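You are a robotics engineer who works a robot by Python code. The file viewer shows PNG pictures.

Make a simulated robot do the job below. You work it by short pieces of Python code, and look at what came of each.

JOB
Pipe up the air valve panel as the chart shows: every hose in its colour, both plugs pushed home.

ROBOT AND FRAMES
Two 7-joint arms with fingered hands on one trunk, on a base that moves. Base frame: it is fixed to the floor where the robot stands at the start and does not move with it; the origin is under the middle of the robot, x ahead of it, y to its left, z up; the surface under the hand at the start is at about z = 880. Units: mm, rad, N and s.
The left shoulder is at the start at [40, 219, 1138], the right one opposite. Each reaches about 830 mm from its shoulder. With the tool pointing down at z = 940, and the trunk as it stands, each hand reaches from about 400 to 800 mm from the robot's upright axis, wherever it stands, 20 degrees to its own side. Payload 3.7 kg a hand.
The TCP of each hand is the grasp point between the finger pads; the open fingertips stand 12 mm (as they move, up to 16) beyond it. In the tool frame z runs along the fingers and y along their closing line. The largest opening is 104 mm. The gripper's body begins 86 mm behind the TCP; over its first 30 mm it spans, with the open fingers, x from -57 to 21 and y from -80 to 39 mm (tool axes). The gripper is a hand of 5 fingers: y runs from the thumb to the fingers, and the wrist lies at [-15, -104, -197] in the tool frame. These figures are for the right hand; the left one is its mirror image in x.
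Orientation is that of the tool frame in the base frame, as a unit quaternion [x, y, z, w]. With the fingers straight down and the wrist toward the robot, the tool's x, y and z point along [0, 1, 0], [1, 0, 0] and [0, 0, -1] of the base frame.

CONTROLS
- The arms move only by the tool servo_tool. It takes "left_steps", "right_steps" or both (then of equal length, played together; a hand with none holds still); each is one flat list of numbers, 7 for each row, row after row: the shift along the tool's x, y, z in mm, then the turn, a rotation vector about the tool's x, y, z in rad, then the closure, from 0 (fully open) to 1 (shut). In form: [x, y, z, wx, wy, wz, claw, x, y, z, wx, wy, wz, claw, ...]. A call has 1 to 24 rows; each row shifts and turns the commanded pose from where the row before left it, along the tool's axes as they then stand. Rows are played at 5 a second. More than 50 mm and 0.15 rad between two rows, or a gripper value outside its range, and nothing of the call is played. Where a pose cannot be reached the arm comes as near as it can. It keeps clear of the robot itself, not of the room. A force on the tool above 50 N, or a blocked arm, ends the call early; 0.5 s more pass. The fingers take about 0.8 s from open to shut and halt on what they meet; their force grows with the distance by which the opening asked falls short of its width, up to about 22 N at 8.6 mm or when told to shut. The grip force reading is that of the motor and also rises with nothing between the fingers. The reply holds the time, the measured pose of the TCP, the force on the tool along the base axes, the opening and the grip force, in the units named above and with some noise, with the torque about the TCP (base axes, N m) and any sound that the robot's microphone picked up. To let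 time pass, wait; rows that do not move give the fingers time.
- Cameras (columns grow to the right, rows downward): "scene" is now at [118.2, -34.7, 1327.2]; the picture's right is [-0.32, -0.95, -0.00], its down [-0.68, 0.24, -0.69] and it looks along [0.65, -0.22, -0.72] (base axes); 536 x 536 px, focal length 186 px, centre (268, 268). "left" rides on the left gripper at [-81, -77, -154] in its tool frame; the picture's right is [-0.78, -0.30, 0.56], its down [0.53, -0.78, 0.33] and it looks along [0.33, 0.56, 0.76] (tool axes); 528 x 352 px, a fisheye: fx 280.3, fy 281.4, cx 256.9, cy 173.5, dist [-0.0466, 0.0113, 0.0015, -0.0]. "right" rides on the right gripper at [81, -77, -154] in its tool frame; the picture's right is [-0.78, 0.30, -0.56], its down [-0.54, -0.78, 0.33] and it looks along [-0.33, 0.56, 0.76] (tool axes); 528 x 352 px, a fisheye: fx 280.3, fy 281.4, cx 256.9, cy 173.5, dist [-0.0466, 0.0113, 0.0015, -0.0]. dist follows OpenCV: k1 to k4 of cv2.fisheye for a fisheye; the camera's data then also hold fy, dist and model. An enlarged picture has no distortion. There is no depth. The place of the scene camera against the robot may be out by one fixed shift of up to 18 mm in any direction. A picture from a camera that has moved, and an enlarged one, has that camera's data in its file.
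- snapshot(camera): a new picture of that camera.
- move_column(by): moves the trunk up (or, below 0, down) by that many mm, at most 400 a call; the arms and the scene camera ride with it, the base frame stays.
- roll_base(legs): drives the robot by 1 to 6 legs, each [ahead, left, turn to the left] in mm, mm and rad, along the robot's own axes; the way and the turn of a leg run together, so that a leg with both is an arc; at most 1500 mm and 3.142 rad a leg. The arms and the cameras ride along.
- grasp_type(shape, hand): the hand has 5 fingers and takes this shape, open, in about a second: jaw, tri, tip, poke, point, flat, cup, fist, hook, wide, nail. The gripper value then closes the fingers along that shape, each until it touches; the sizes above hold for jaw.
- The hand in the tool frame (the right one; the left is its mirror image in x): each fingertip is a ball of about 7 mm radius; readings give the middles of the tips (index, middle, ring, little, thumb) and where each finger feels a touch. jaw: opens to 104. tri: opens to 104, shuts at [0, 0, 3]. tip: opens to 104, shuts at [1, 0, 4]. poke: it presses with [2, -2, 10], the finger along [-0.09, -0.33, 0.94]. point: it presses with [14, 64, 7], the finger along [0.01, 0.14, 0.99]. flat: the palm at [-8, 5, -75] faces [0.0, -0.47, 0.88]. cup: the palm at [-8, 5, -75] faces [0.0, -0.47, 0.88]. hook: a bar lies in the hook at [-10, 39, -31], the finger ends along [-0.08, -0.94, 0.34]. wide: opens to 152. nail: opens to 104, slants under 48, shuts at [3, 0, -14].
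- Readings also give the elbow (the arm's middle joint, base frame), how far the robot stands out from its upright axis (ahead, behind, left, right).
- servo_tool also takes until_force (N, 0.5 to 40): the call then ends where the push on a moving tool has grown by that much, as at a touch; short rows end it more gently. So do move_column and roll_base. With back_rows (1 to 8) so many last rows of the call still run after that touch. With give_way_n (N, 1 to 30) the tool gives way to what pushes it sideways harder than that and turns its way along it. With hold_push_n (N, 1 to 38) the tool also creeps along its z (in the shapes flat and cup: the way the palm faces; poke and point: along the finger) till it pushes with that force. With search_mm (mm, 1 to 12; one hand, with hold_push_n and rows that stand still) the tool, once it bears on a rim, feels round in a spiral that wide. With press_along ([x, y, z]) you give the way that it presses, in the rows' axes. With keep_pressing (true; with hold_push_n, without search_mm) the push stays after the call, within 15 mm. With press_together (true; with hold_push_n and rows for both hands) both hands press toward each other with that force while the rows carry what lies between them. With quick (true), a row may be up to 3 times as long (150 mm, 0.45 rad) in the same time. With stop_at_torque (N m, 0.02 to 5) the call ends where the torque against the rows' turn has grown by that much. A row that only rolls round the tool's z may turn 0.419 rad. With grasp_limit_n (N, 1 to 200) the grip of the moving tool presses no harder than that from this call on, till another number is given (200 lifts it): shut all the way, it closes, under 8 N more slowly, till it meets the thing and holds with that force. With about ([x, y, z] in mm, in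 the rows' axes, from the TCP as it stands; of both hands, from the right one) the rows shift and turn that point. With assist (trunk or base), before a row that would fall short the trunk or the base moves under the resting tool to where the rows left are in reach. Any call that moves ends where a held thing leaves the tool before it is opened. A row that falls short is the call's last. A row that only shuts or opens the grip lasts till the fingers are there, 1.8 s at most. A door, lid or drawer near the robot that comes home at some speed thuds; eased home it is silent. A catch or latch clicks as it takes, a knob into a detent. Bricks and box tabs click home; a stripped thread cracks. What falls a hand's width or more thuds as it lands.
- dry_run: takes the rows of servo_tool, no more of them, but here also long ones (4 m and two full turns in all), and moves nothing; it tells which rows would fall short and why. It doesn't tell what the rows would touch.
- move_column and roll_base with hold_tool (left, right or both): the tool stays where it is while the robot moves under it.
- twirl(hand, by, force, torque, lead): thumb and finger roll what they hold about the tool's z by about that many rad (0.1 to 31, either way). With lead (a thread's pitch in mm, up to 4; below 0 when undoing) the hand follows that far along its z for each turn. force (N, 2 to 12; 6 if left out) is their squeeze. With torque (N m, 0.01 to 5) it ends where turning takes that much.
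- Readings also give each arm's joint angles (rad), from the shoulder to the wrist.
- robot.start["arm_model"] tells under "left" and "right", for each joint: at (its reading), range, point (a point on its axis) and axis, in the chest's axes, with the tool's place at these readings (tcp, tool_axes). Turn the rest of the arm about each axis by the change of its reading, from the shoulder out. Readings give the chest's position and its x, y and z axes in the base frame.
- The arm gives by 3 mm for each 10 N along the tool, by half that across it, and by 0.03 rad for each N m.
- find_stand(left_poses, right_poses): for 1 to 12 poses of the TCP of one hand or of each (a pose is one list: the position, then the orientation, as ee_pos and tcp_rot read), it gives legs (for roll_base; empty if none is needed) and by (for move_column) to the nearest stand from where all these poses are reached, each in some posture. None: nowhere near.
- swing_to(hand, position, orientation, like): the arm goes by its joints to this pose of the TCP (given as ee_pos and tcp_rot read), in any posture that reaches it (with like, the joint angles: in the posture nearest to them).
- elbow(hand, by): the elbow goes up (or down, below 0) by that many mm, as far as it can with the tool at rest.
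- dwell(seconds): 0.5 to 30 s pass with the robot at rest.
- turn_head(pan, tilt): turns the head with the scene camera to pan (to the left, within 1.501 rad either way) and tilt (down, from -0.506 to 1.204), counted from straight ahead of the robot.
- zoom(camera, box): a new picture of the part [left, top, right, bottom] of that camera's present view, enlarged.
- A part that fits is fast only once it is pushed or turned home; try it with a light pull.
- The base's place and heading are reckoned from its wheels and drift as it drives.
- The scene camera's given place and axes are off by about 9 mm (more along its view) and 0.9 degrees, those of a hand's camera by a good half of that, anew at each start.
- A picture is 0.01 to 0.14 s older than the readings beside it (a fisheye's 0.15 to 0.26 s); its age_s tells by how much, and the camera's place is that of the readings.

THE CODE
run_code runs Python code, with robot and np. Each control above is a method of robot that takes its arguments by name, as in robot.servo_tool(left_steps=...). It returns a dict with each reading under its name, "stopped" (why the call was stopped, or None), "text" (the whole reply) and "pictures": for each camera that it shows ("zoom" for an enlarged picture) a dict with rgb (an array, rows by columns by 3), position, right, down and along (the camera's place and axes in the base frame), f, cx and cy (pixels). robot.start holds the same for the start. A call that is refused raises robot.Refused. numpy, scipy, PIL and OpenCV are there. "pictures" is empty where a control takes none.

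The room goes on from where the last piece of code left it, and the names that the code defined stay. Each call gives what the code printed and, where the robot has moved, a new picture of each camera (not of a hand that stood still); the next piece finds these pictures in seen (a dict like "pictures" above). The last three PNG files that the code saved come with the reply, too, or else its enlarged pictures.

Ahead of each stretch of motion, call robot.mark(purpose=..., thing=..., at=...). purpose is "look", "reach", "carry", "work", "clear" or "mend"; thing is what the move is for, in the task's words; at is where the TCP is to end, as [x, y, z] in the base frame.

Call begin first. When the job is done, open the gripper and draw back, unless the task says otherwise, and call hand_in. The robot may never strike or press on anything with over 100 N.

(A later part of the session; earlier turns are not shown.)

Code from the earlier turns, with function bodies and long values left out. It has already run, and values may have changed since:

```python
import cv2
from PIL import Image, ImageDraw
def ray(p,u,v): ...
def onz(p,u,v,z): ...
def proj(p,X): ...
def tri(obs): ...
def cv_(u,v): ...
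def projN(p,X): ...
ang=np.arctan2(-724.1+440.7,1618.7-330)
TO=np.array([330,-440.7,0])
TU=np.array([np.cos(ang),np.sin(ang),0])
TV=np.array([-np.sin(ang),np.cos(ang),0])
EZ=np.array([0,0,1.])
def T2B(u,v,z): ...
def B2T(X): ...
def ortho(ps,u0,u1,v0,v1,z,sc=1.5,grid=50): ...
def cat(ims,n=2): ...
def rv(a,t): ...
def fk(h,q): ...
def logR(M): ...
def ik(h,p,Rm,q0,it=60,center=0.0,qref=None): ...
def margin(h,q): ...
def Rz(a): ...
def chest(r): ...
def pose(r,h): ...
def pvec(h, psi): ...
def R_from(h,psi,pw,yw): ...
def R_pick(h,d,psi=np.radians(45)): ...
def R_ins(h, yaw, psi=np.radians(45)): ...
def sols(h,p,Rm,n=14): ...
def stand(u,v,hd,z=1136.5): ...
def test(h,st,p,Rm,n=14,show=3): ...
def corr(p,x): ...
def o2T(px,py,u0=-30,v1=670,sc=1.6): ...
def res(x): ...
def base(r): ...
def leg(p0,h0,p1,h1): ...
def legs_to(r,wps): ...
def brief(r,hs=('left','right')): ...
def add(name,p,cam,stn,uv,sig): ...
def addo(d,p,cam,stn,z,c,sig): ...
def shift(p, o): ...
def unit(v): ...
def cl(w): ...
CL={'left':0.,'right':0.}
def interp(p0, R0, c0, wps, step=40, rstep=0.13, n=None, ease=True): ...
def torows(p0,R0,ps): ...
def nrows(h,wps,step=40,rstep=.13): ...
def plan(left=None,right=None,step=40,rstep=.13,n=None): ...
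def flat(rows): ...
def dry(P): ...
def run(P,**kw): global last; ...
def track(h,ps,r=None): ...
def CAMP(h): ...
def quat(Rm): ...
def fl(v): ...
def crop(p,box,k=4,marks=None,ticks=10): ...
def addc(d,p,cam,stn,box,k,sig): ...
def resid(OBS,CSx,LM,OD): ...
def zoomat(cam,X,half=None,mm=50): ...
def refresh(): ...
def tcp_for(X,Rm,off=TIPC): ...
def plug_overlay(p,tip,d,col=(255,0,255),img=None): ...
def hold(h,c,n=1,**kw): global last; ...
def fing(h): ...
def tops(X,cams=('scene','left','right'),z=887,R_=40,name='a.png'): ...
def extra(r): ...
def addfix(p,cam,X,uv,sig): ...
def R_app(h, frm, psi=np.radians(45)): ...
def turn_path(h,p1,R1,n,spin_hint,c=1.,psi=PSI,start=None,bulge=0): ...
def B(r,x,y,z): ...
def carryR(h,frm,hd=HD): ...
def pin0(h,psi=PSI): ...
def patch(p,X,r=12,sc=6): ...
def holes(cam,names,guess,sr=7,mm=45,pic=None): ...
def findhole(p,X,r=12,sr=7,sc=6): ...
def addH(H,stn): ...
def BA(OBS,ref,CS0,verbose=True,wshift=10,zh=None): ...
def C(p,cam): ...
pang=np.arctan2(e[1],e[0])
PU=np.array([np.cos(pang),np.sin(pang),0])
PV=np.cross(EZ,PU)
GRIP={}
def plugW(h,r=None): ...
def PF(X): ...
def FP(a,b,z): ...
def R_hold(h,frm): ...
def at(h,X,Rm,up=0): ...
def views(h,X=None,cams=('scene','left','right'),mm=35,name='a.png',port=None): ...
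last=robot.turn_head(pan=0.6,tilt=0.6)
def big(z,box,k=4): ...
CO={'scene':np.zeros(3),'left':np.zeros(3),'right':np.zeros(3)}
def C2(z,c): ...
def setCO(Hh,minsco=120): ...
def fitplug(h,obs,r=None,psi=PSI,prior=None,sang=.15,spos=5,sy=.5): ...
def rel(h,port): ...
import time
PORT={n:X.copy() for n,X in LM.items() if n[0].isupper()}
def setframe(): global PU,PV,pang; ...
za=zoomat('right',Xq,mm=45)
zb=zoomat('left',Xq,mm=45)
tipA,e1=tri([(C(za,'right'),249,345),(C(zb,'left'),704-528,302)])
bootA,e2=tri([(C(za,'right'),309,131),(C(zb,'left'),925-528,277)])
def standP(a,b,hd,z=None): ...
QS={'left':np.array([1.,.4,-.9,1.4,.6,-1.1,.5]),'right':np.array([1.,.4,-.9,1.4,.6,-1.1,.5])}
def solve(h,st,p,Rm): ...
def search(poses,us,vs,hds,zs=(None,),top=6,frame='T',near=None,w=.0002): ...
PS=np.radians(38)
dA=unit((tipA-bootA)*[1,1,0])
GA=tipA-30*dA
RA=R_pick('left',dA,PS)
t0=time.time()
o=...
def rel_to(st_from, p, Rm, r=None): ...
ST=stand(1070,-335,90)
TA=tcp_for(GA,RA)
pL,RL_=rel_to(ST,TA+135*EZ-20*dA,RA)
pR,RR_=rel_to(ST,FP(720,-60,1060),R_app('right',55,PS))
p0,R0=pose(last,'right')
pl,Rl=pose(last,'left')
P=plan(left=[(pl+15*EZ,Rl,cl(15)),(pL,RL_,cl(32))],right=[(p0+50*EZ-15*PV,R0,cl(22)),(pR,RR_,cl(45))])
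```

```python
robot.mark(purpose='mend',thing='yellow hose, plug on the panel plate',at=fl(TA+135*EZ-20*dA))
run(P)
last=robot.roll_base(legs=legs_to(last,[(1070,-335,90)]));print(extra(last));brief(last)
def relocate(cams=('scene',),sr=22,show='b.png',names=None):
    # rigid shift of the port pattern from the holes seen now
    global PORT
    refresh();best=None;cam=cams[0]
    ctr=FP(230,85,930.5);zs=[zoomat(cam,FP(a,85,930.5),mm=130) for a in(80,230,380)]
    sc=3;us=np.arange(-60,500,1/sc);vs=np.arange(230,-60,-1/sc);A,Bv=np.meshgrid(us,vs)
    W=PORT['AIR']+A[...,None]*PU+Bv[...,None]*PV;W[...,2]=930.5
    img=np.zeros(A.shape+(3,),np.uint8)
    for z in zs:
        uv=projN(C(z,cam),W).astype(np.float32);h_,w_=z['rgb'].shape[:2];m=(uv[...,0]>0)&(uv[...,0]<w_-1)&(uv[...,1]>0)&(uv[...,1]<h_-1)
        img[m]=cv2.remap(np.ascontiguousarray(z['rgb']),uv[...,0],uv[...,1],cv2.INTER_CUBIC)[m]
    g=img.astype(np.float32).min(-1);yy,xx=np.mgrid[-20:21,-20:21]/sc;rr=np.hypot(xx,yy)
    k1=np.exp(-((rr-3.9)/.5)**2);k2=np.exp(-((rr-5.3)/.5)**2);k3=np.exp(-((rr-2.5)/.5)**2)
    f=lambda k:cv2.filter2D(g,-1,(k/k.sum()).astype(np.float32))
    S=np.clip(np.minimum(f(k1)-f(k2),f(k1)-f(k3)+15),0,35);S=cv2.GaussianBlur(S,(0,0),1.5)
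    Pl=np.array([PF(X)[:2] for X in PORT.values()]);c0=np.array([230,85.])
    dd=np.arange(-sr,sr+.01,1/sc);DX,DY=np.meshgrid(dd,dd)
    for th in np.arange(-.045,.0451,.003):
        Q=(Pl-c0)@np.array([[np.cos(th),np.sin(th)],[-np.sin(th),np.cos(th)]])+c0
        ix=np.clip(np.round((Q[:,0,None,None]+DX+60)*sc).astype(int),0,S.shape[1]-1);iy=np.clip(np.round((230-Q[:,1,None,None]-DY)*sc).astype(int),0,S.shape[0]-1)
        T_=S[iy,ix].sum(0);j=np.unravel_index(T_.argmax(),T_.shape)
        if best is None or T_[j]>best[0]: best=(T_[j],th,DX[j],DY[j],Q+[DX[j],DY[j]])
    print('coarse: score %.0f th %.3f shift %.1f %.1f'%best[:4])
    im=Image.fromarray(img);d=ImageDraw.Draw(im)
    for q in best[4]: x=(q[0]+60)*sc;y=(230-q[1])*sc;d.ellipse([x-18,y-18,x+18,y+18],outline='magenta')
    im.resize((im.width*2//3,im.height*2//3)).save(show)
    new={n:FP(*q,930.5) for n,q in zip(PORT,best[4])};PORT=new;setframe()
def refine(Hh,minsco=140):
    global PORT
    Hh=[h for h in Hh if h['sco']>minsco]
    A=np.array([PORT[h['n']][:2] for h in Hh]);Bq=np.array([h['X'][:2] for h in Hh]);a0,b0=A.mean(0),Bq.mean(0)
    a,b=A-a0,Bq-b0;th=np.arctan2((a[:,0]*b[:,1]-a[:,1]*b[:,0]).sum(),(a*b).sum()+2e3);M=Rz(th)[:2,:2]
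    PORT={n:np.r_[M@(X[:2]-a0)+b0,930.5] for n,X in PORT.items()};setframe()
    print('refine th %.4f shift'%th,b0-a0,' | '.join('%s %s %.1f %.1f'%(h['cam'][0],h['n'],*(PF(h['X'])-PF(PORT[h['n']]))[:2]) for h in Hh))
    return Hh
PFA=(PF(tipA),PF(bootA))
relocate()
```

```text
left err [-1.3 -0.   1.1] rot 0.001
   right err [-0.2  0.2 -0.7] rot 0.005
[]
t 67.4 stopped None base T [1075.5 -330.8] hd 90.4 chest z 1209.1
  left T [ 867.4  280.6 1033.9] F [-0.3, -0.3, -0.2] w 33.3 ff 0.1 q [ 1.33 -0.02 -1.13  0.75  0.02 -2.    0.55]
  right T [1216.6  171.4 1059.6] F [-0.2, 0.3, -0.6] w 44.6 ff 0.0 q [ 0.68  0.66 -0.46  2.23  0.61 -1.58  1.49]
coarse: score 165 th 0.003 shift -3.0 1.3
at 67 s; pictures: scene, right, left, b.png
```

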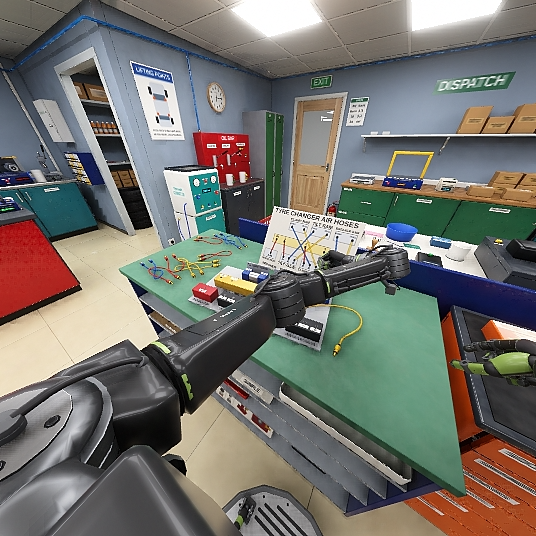

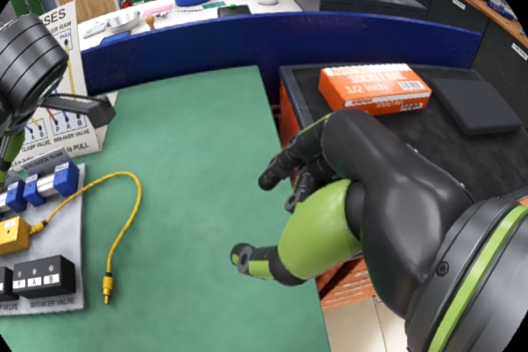

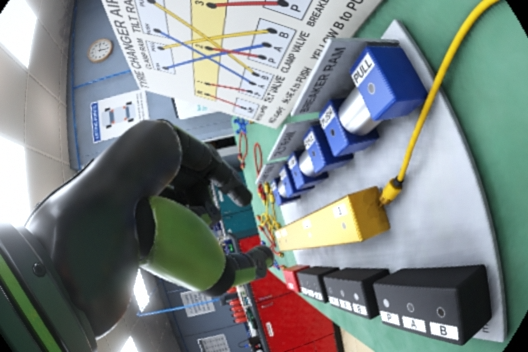

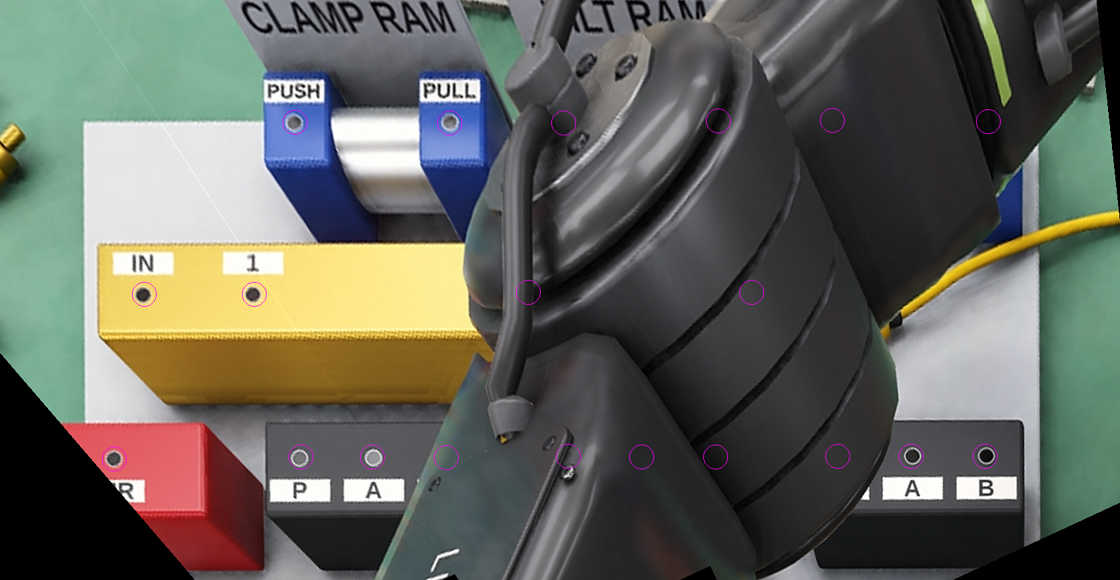

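```python
Hh=holes('scene',['AIR','IN','M1','P1','A1','A3','B3','PUSH1','PULL1'],PORT,sr=4)+holes('right',['P3','A3','B3','M3','PULL3','PUSH3'],PORT,sr=6)+holes('left',['P3','A3','B3','M3','PULL3','PUSH3','B2'],PORT,sr=6)
cat([h['im'] for h in Hh],8).save('b.png')
Hh=refine(Hh);addH(Hh,3)
tipA=FP(*PFA[0]);bootA=FP(*PFA[1]);dA=unit((tipA-bootA)*[1,1,0])
cat([plug_overlay(C(zoomat(c,tipA-20*dA,mm=40),c),tipA,dA) for c in('left','right')]).save('a.png')
```

```text
refine th 0.0013 shift [ 0.9 -0. ] s AIR -1.3 0.4 | s IN -1.4 0.2 | s M1 -1.5 0.3 | s P1 -1.6 -0.3 | s A1 -0.5 0.0 | s A3 -0.3 -0.2 | s B3 -0.1 -0.0 | r P3 0.5 0.6 | r A3 0.9 0.5 | r B3 1.4 0.6 | r M3 -0.4 1.1 | r PULL3 0.6 2.1 | r PUSH3 0.1 1.4 | l P3 0.5 -1.4 | l A3 0.9 -1.0 | l B3 1.0 -0.5 | l PUSH3 0.9 -1.9 | l B2 0.2 -1.9
at 67 s; pictures: b.png, a.png
```

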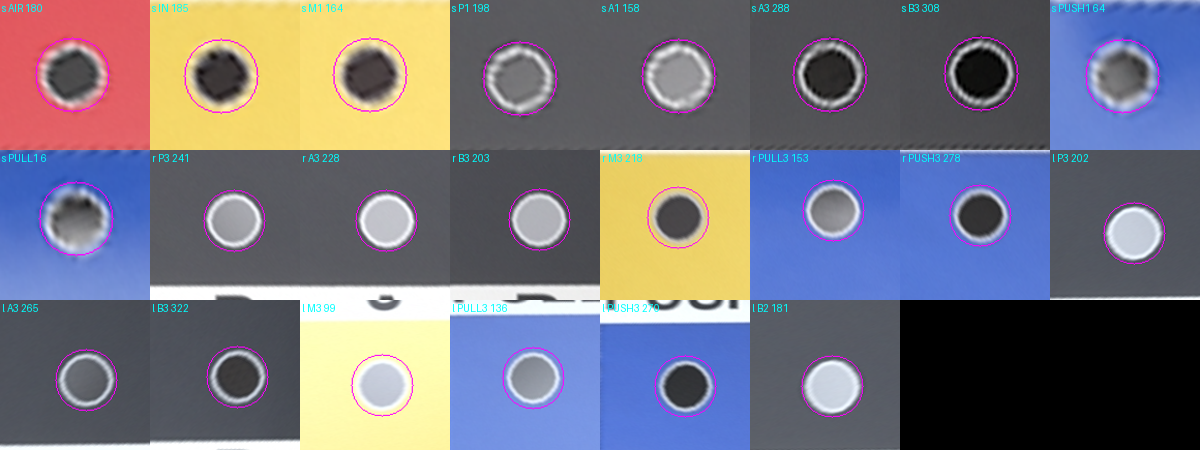

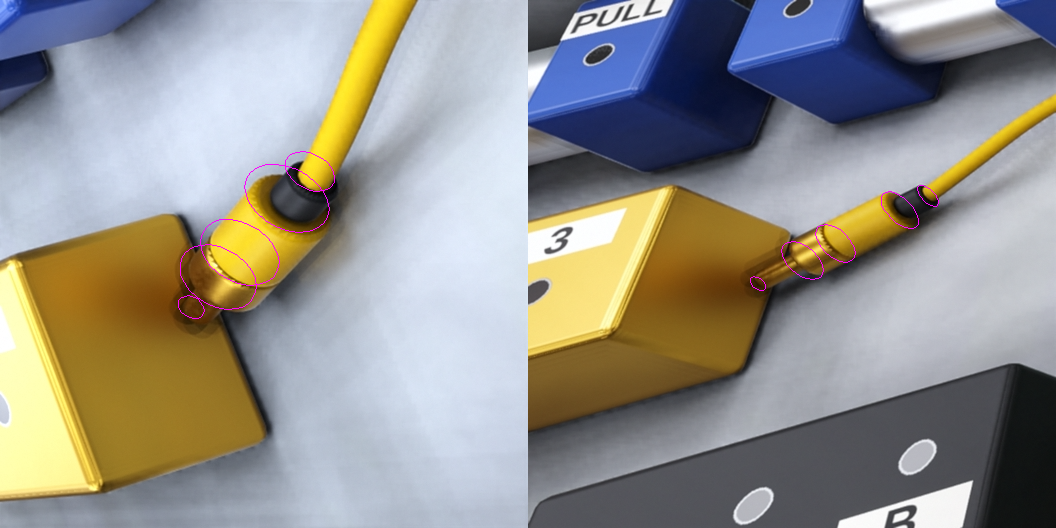

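```python
GA=tipA-30*dA-0.7*PV;GA[2]=897.2;RA=R_pick('left',dA,PS);TA=GA-3*dA*np.cos(PS);TA[2]=901.2
P=plan(left=[(TA+50*EZ-8*dA,RA,cl(27)),(TA+12*EZ,RA,cl(27))],step=30);r=dry(P)
robot.mark(purpose='mend',thing='yellow hose, plug on the panel plate',at=fl(TA))
run(P);fing('left')
run(plan(left=[(TA,RA,cl(27))],step=3),until_force=2);fing('left');print(PF(pose(last,'left')[0]))
refresh();z1=zoomat('left',GA,mm=30);z2=zoomat('right',GA,mm=35)
cat([plug_overlay(C(z1,'left'),tipA,dA),plug_overlay(C(z2,'right'),tipA,dA)]).save('a.png')
```

```text
DRY 5 rows: every row is in reach
left fingertips at the last pose, as now bent (base frame): [[1209.0, -337.0, 912.0], [1250.0, -352.0, 949.0], [1247.0, -357.0, 968.0], [1246.0, -358.0, 981.0], [1223.0, -382.0, 912.0]]
   left err [ 0.8 -0.1  1.5] rot 0.002
  left tips [-0.9, 20.9, 3.6] [0.5, -21.6, 2.1] touch None w 29.0 ff 0.0 F [0.0, 0.2, -0.3]
  >> ["stopped in row 5 (left hand): the force on the tool changed by as much as was asked; the commanded pose now lies on the row's line, as far along as the tool got"]
   left err [0.6 0.3 2. ] rot 0.005
  left tips [-0.4, 21.0, 4.2] [0.5, -21.6, 2.1] touch [[-9.0, 32.5, -53.1], None, None, None, None] w 29.0 ff 0.1 F [-0.6, -0.4, 1.5]
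[376.3  99.4 903.2]
at 70 s; pictures: scene, left, a.png
```

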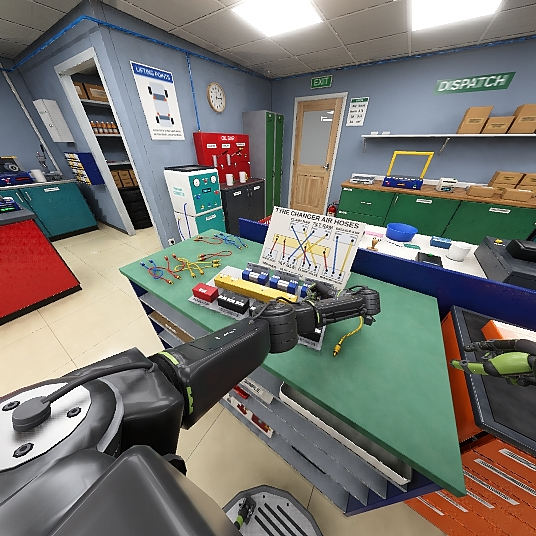

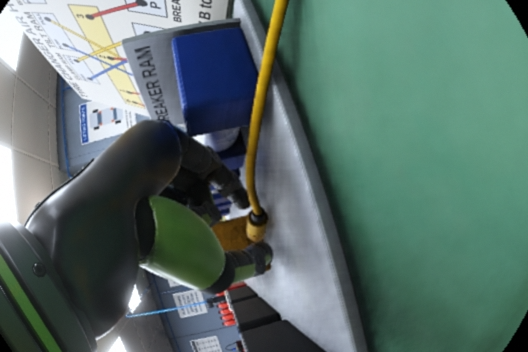

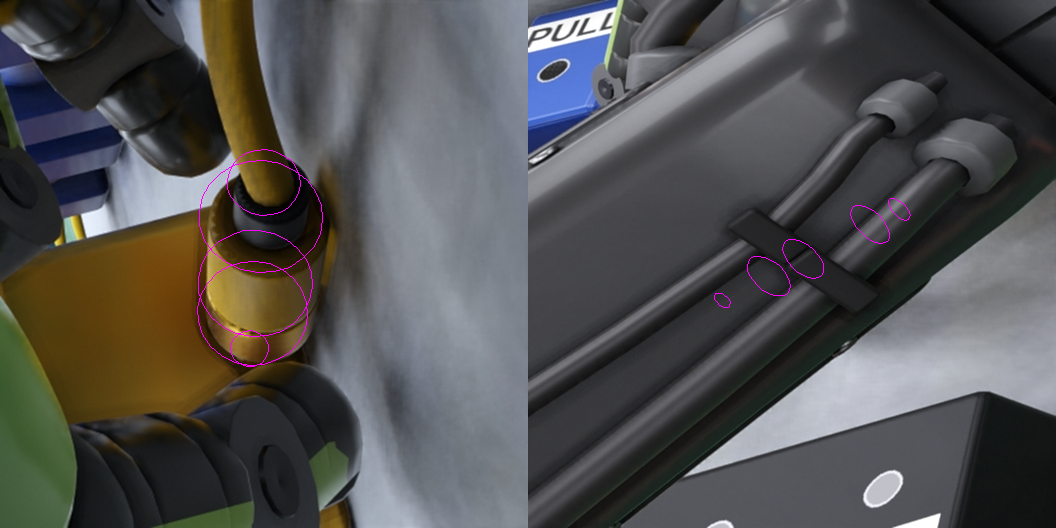

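```python
RA2=Rz(np.radians(-6))@RA;TA2=TA-1.0*PV;TA2[2]=900.3
p,Rm=pose(last,'left')
run(plan(left=[(TA2+3*EZ,RA2,cl(24)),(TA2,RA2,cl(24))],step=1.5,n=[2,2]),until_force=2.5);fing('left');print(PF(pose(last,'left')[0]))
refresh();z1=zoomat('left',GA,mm=30)
cat([z1]).save('a.png')
```

```text
>> ["stopped in row 4 (left hand): the force on the tool changed by as much as was asked; the commanded pose now lies on the row's line, as far along as the tool got"]
   left err [-2.3  0.6  2.5] rot 0.006
  left tips [-1.1, 16.4, 4.2] [0.2, -17.6, 2.2] touch None w 21.1 ff 2.0 F [1.0, -0.2, 0.2]
[373.3  98.5 902.8]
at 74 s; pictures: scene, left, a.png
```

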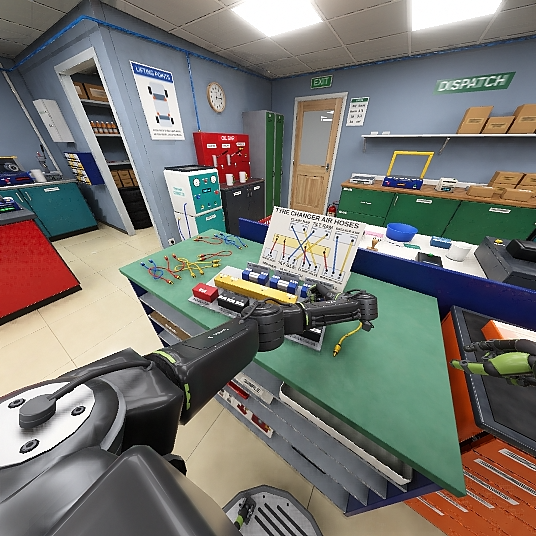

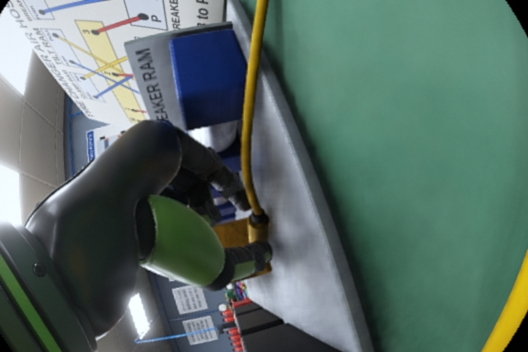

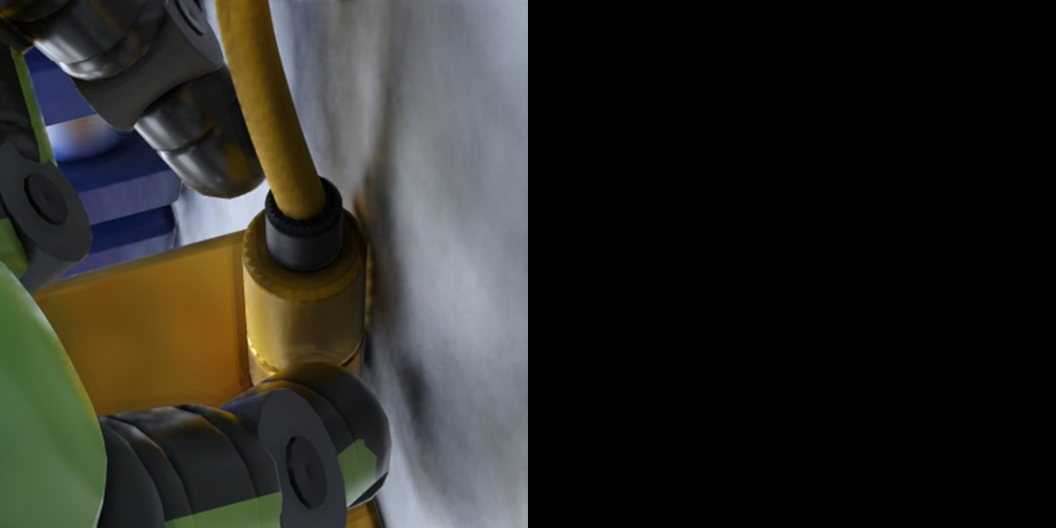

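```python
def touches(h):
    p,Rm=pose(last,h)
    for i,t_ in enumerate(last.get(h+'_touch') or []):
        if t_: print('   touch',i,t_,'->',PF(p+Rm@np.array(t_)))
p,Rm=pose(last,'left')
run(plan(left=[(p-2*EZ+1.5*PU,Rm,CL['left'])],n=[2]));fing('left');touches('left');print(PF(pose(last,'left')[0]))
refresh();z1=zoomat('left',GA,mm=30)
cat([z1]).save('a.png')
```

```text
left err [ 2.5 -0.2  0.5] rot 0.000
  left tips [-0.1, 19.2, 4.2] [0.3, -20.7, 2.8] touch None w 24.3 ff 0.0 F [-0.8, 0.2, -0.2]
[377.3  98.4 901.3]
at 75 s; pictures: scene, a.png
```

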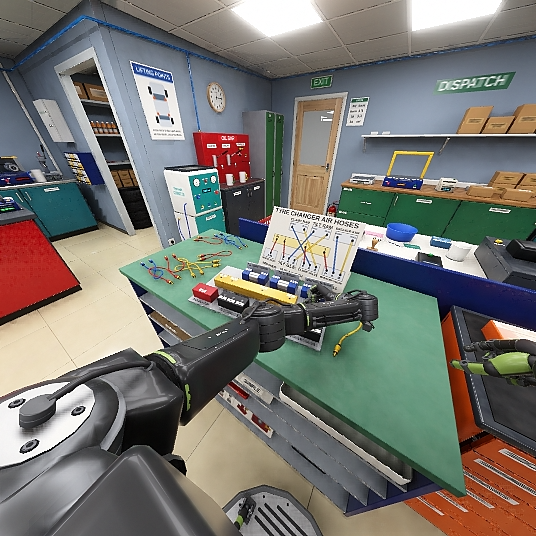

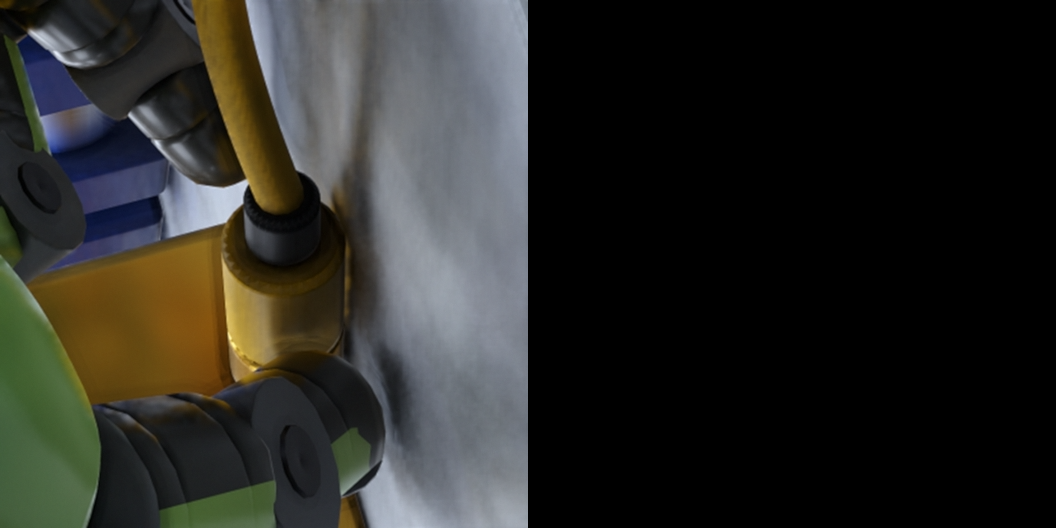

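```python
p,Rm=pose(last,'left')
run(plan(left=[(p-2*EZ-1*PU,Rm,CL['left'])],n=[1]));fing('left');touches('left');print(PF(pose(last,'left')[0]))
hold('left',1.,n=3,grasp_limit_n=5);fing('left');touches('left');print(PF(pose(last,'left')[0]))
refresh();z1=zoomat('left',GA,mm=30)
p,Rm=pose(last,'left')
run(plan(left=[(p+20*EZ+4*PU-4*PV,Rm,1.)],step=8));fing('left')
refresh();z2=zoomat('left',GA+20*EZ+4*PU-4*PV,mm=30)
cat([z1,z2]).save('a.png')
```

```text
left err [ 0.2 -0.6  0.6] rot 0.000
  left tips [-0.1, 19.2, 4.2] [0.3, -20.7, 2.8] touch [[-5.8, 36.9, -52.9], None, None, None, [-2.2, -23.2, 12.2]] w 24.3 ff 0.0 F [1.0, -1.4, 1.9]
   touch 0 [-5.8, 36.9, -52.9] -> [412.1 144.3 927.8]
   touch 4 [-2.2, -23.2, 12.2] -> [373.9  73.4 890.7]
[376.5  97.9 899.9]
  left tips [-0.5, 12.9, 5.0] [-0.4, -11.7, 2.7] touch [[-2.3, 12.2, 9.1], None, None, None, [-0.3, -6.9, 5.0]] w 8.4 ff 5.2 F [-0.6, 1.1, 2.7]
   touch 0 [-2.3, 12.2, 9.1] -> [366.1 109.4 892.9]
   touch 4 [-0.3, -6.9, 5.0] -> [372.5  91.3 896.9]
[374.6  98.9 900.2]
   left err [ 0.1 -2.5 -0.5] rot 0.005
  left tips [-0.5, 12.9, 5.0] [-0.4, -11.7, 2.7] touch [[-0.4, 8.4, 3.5], None, None, None, [0.8, -6.2, 4.3]] w 5.9 ff 2.8 F [-0.3, 1.0, -0.6]
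at 78 s; pictures: scene, left, a.png
```

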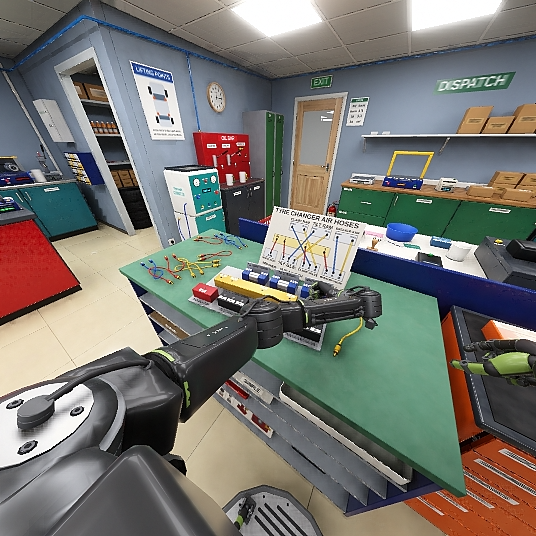

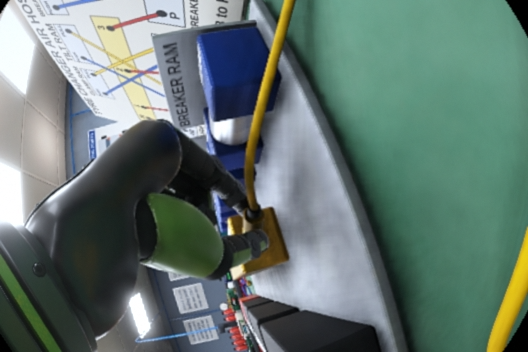

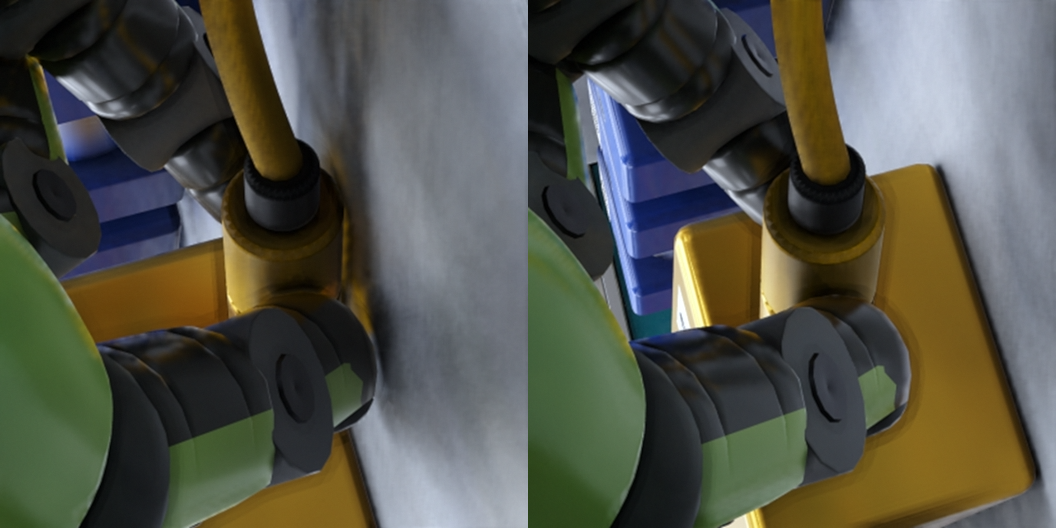

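```python
def ownzoom(h):
    box={'left':[222,185,292,255],'right':[215,175,285,245]}[h]
    return robot.zoom(camera=h,box=box)['pictures']['zoom']
o1=ownzoom('left')
p,Rm=pose(last,'left')
robot.mark(purpose='carry',thing='yellow hose',at=fl(p+40*EZ+15*PU-15*PV))
run(plan(left=[(p+40*EZ+15*PU-15*PV,Rm,1.)],step=10),grasp_limit_n=9);fing('left')
o2=ownzoom('left');cat([o1,o2]).save('a.png')
```

```text
left err [-0.3  2.2  1. ] rot 0.000
  left tips [-0.5, 12.9, 5.0] [-0.4, -11.7, 2.7] touch [[-1.1, 7.7, 3.9], None, None, None, [0.2, -5.9, 4.0]] w 6.9 ff 4.2 F [0.3, 0.7, 0.3]
at 79 s; pictures: scene, left, a.png
```

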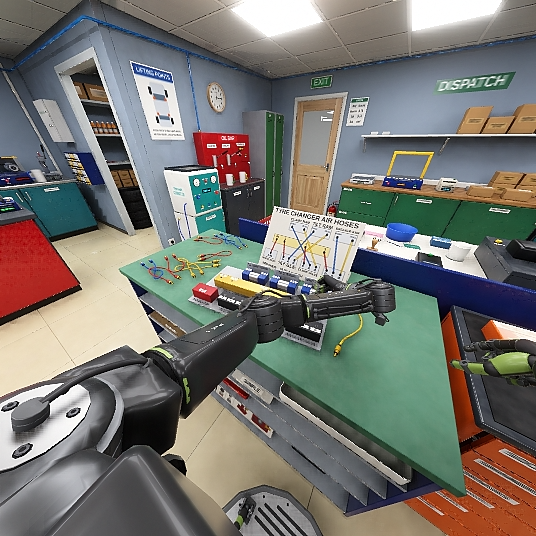

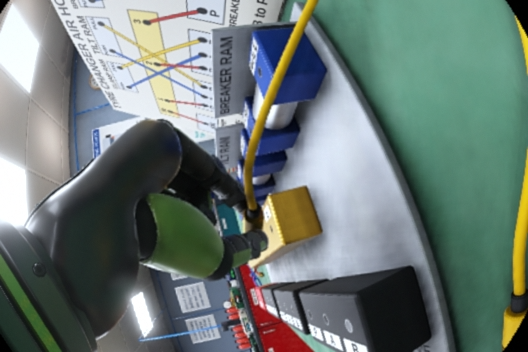

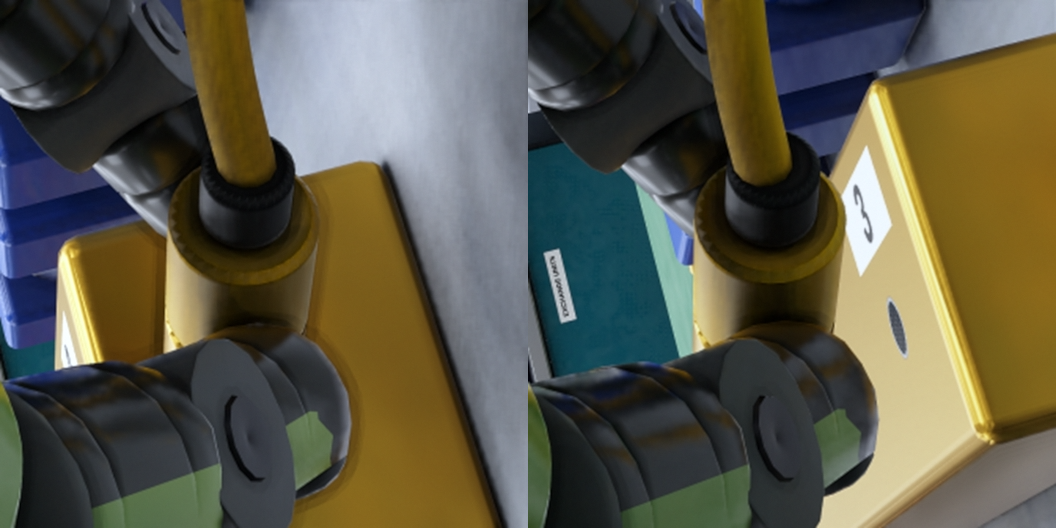

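```python
GRIP['left']=(np.array([-1.,.8,5])+30*pvec('left',PS),pvec('left',PS))
P={'left':turn_path('left',FP(450,70,1180),R_app('left',-60,PS),16,0,psi=PS,bulge=20)}
r=dry(P);track('left',P['left'])
if 'every row is in reach' in r['text']:
    robot.mark(purpose='carry',thing='yellow hose',at=fl(P['left'][-1][0]))
    run(P);fing('left');brief(last)
    refresh();o3=ownzoom('left')
    cat([o3,zoomat('scene',FP(500,50,1130),mm=220),zoomat('right',FP(520,50,1000),mm=150)],3).save('a.png')
```

```text
turn left tilt 90 spin -16 rows 16
DRY 16 rows: every row is in reach
left fingertips at the last pose, as now bent (base frame): [[1290.0, -377.0, 1176.0], [1258.0, -412.0, 1218.0], [1243.0, -422.0, 1213.0], [1232.0, -429.0, 1210.0], [1299.0, -401.0, 1177.0]]
  track left end [ 1.59  0.74 -1.2   1.86  0.9  -1.49  1.94] min margin 0.03 maxerr 15.7
  >> ['heard: thud', 'stopped in row 16 (left hand): the held thing left the tool; the commanded pose is now the measured one']
   left err [ -3.6   0.9 -10. ] rot 0.096
  left tips [-2.4, 8.2, 3.7] [-0.4, -5.3, 3.0] touch None w 0.0 ff 2.3 F [-0.1, 0.6, -0.7]
t 82.9 stopped stopped in row 16 (left hand): the held thing left the tool; the commanded pose is now the measured one base T [1075.6 -330.8] hd 90.4 chest z 1210.1
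  left T [ 924.5  255.1 1170. ] F [-0.1, 0.6, -0.7] w 0.0 ff 2.3 q [ 1.21  0.48 -0.65  1.83  0.57 -1.83  1.55]
  right T [1216.   173.1 1059.7] F [0.5, 0.5, 0.1] w 44.6 ff 0.0 q [ 0.68  0.65 -0.46  2.23  0.61 -1.58  1.49]
at 87 s; pictures: scene, left, a.png
```

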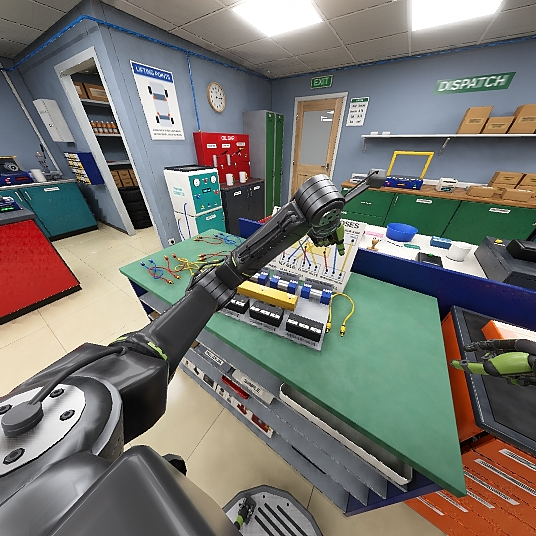

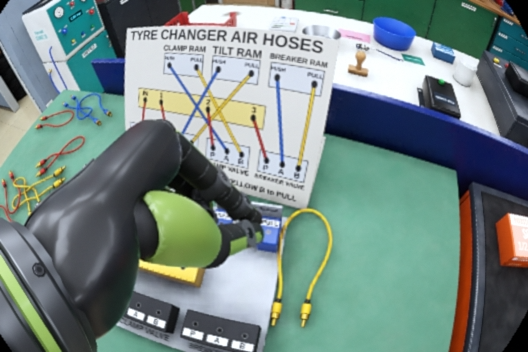

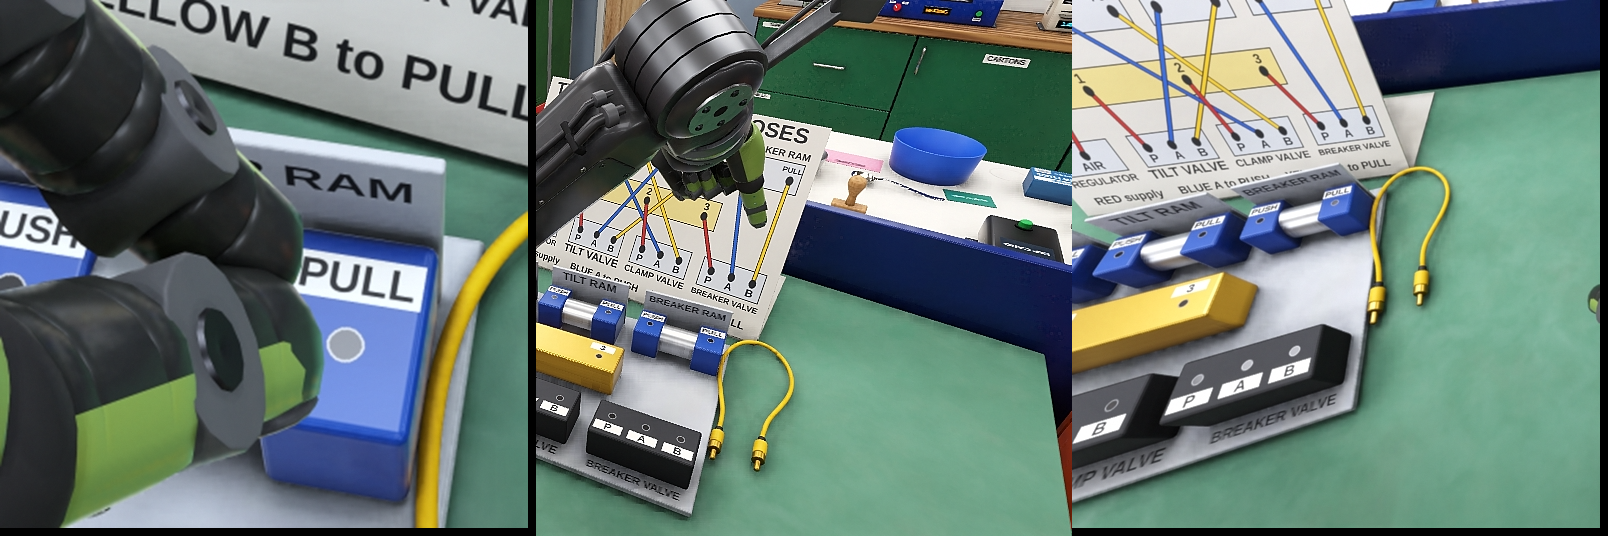

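```python
robot.mark(purpose='mend',thing='yellow hose',at=fl(pose(last,'left')[0]))
last=robot.grasp_type(shape='nail',hand='left');fing('left')
hold('left',cl(16),grasp_limit_n=200);fing('left');print(last['left_fingertips'])
refresh();p,Rm=pose(last,'left')
X=p+Rm@np.array([0,0,-25.])
cat([zoomat('left',X,mm=45),zoomat('scene',X,mm=60),zoomat('right',X,mm=70)],3).save('a.png')
```

```text
left tips [-0.6, 54.9, 4.0] [-1.2, -53.2, 3.0] touch None w 95.4 ff 0.0 F [-0.6, -0.2, -0.4]
  left tips [-2.9, 15.0, -14.4] [-3.1, -16.2, -15.1] touch None w 16.0 ff 0.1 F [-0.1, 0.1, -0.2]
[[-2.9, 15.0, -14.4], [9.1, -4.4, -47.4], [25.2, -7.3, -55.5], [36.3, -7.5, -61.7], [-3.1, -16.2, -15.1]]
at 91 s; pictures: scene, left, a.png
```

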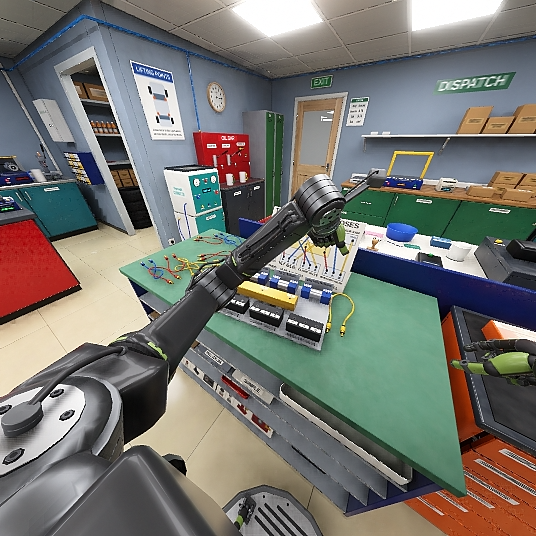

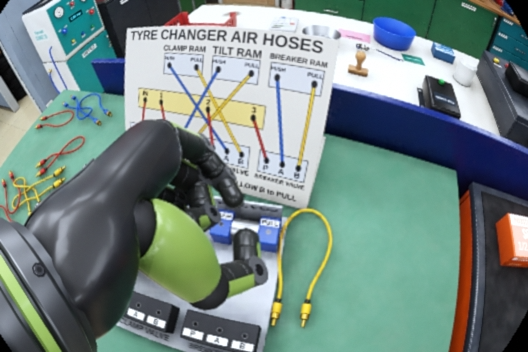

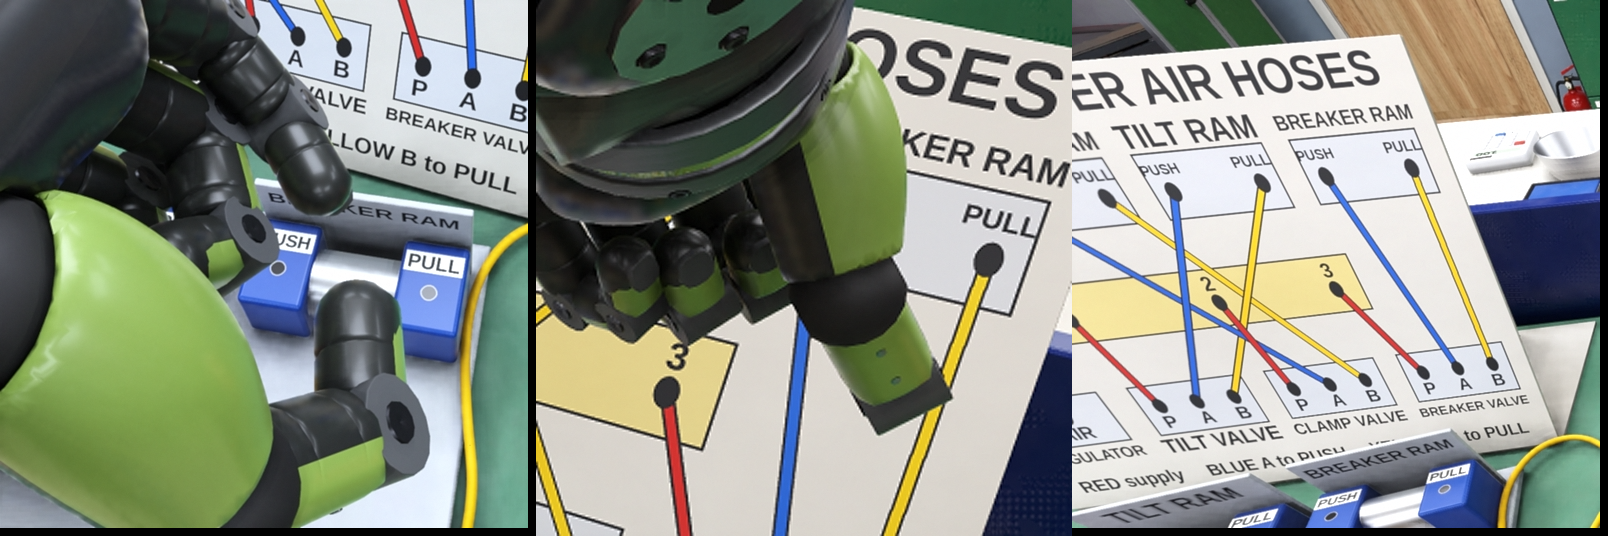

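```python
last=robot.grasp_type(shape='tip',hand='left');CL['left']=0.
def orthoP(ps,a0,a1,b0,b1,z,sc=6.5,grid=10):
    us=np.arange(a0,a1,1/sc);vs=np.arange(b1,b0,-1/sc);A,Bv=np.meshgrid(us,vs)
    X=PORT['AIR']+A[...,None]*PU+Bv[...,None]*PV;X[...,2]=z
    out=np.zeros(A.shape+(3,),np.uint8)
    for p in ps:
        uv=projN(p,X).astype(np.float32);h,w=p['rgb'].shape[:2]
        m=(uv[...,0]>=0)&(uv[...,0]<w-1)&(uv[...,1]>=0)&(uv[...,1]<h-1)
        out[m]=cv2.remap(np.ascontiguousarray(p['rgb']),uv[...,0],uv[...,1],cv2.INTER_CUBIC)[m]
    im=Image.fromarray(out);d=ImageDraw.Draw(im)
    if grid:
        for u in range(int(np.ceil(a0/grid))*grid,int(a1),grid):
            d.text(((u-a0)*sc+2,2),str(u),fill='white')
            for v in range(int(np.ceil(b0/grid))*grid,int(b1),grid):
                x=(u-a0)*sc;y=(b1-v)*sc;d.line([x-3,y,x+3,y],fill='white');d.line([x,y-3,x,y+3],fill='white')
        for v in range(int(np.ceil(b0/grid))*grid,int(b1),grid): d.text((2,(b1-v)*sc+2),str(v),fill='white')
    return im
def topsP(a,b,cams=('scene','left','right'),z=887,R_=40,name='a.png'):
    refresh();X=FP(a,b,z);a0=round(a/10)*10-R_;b0=round(b/10)*10-R_
    cat([orthoP([C(zoomat(c,X,mm=R_*1.3),c)],a0,a0+2*R_,b0,b0+2*R_,z,sc=260/R_,grid=10 if R_<70 else 50) for c in cams],3).save(name)
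topsP(500,40,R_=50)
```

```text
at 92 s; pictures: scene, left, a.png
```

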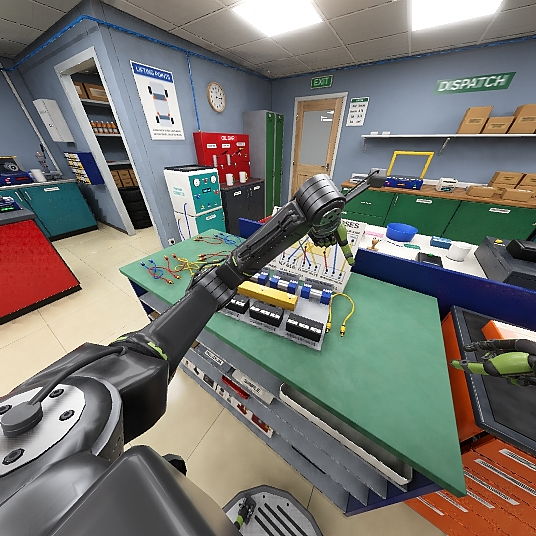

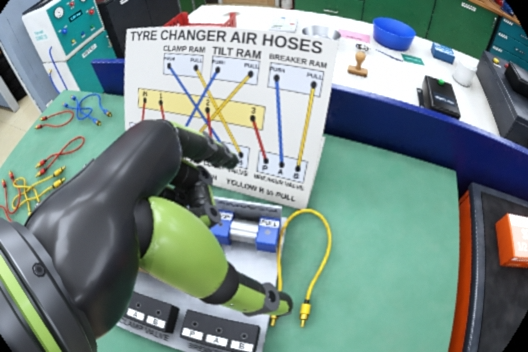

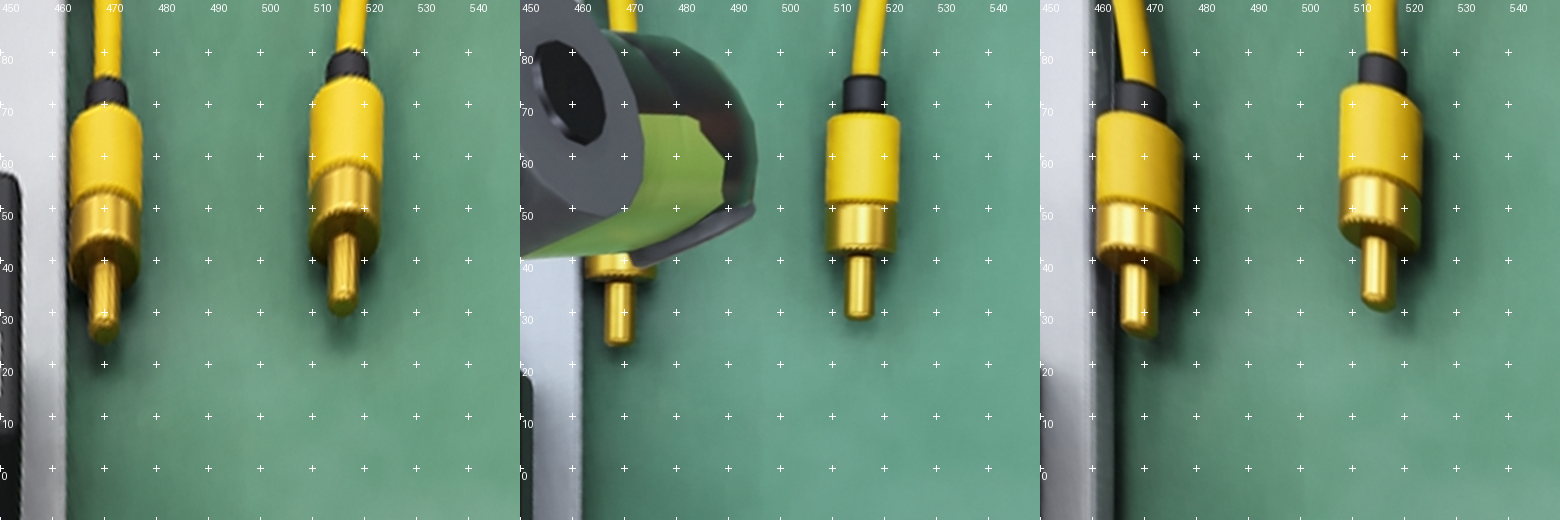

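```python
dB=unit(-.02*PU-PV);tipB=FP(515.5,30.5,887);GB=tipB-30*dB;PFB=(PF(tipB),PF(tipB-47*dB))
for ps in (60,70,80):
    print('psi',ps);pr_=np.radians(ps)
    o=search([('right',GB,R_pick('right',dB,pr_)),('right',PORT['B3']+25*EZ,R_app('right',15,pr_)),('left',PORT['PULL3']+25*EZ,R_app('left',-60,PS))],range(600,1001,60),(-320,),(55,70,85,100),near=(900,-330),top=5)
```

```text
psi 60
psi 70
psi 80
(840, -320, 85, None) [0.13 0.43 0.46]
(780, -320, 85, None) [0.09 0.46 0.3 ]
(720, -320, 85, None) [0.11 0.47 0.11]
at 92 s; pictures: none, as the robot has not moved
```

```python
for ps in (70,78,85):
    print('psi',ps);pr_=np.radians(ps)
    o=search([('right',GB,R_pick('right',dB,pr_)),('right',PORT['B3']+25*EZ,R_app('right',60,pr_)),('left',PORT['PULL3']+25*EZ,R_app('left',-60,PS))],range(700,1001,50),(-315,),(70,80,90),zs=(1210,1130),near=(900,-330),top=4)
    if o: print([np.array2string(q,precision=2) for q in o[0][6]])
```

```text
psi 70
(800, -315, 90, 1210) [0.04 0.5  0.26]
['[ 1.13 -0.12 -0.49  0.49 -0.24 -1.97  1.5 ]', '[ 0.2   0.82 -0.55  2.01  0.41 -0.4   1.75]', '[ 1.03 -0.14 -0.98  1.02  0.04 -1.22  1.89]']
psi 78
(700, -315, 80, 1210) [0.21 0.35 0.18]
(750, -315, 80, 1210) [0.12 0.6  0.33]
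(900, -315, 90, 1210) [0.08 0.56 0.51]
(700, -315, 80, 1130) [0.03 0.6  0.19]
['[ 1.11 -0.09 -0.53  0.56 -0.22 -1.8   1.44]', '[ 0.76  1.   -1.25  1.71  0.96  0.15  1.58]', '[ 1.08 -0.23 -0.95  0.83 -0.05 -1.24  2.01]']
psi 85
(700, -315, 70, 1130) [0.17 0.6  0.41]
(800, -315, 80, 1210) [0.15 0.6  0.46]
(700, -315, 80, 1210) [0.18 0.35 0.18]
(750, -315, 80, 1210) [0.15 0.35 0.33]
['[ 1.32 -0.2  -0.92  0.52  0.2  -1.78  1.54]', '[ 0.61  0.67 -0.76  1.68  1.78 -0.33  0.63]', '[ 1.1   0.01 -0.82  1.19 -0.01 -1.55  1.93]']
at 92 s; pictures: none, as the robot has not moved
```

```python
def setT():
    global TO,TU,TV,ang
    ang=pang-np.radians(8.5);TU=np.array([np.cos(ang),np.sin(ang),0]);TV=np.cross(EZ,TU);TO=PORT['AIR']*[1,1,0]-498.6*TU-107.7*TV
_sf=setframe
def setframe(): _sf();setT()
setframe();brief(last)
PSR=np.radians(78);RB=R_pick('right',dB,PSR);TB=GB-3*dB*np.cos(PSR);TB[2]=893
ST=stand(730,-320,80)
pR,RR_=rel_to(ST,TB+120*EZ-25*PV,RB);pL,RL_=rel_to(ST,FP(215,10,1090),R_app('left',-75,PS))
P=plan(left=[(pL,RL_,cl(40))],right=[(pR,RR_,cl(30))])
r=dry(P);track('left',P['left']);track('right',P['right'])
for h in P:
    print(h,[tuple(np.round(PF(p)).astype(int).tolist()) for p,Rm,c in P[h][::3]]);print('  cam',[tuple(np.round(PF(p+Rm@CAMP(h))).astype(int).tolist()) for p,Rm,c in P[h][::3]])
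```

```text
t 91.7 stopped None base T [1070.3 -344.9] hd 89.4 chest z 1210.1
  left T [ 929.8  243.1 1170.1] F [-0.1, 0.6, -0.5] w 89.8 ff 0.1 q [ 1.21  0.47 -0.65  1.83  0.57 -1.83  1.55]
  right T [1219.1  155.2 1059.6] F [0.3, 0.5, -1.2] w 44.6 ff 0.0 q [ 0.68  0.65 -0.46  2.23  0.61 -1.58  1.49]
DRY 10 rows: every row is in reach
left fingertips at the last pose, as now bent (base frame): [[1287.0, -470.0, 1089.0], [1274.0, -542.0, 1123.0], [1260.0, -551.0, 1118.0], [1248.0, -557.0, 1117.0], [1330.0, -579.0, 1089.0]]
right fingertips at the last pose, as now bent (base frame): [[1631.0, -464.0, 1009.0], [1598.0, -465.0, 1061.0], [1597.0, -480.0, 1072.0], [1596.0, -489.0, 1080.0], [1573.0, -469.0, 1010.0]]
  track left end [ 1.27  0.78 -1.13  2.38  0.69 -1.67  2.17] min margin 0.14 maxerr 0.0
  track right end [ 1.61  0.22 -1.66  1.02  1.14 -1.98  1.9 ] min margin 0.03 maxerr 0.0
left [(449, 57, 1162), (456, 17, 1138), (464, -23, 1114), (471, -63, 1090)]
  cam [(473, -22, 1334), (473, -64, 1310), (474, -105, 1286), (475, -146, 1261)]
right [(724, -52, 1055), (737, -31, 1041), (751, -10, 1027), (764, 12, 1013)]
  cam [(692, -118, 1231), (671, -44, 1219), (663, 34, 1190), (672, 111, 1147)]
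at 92 s; pictures: scene
```

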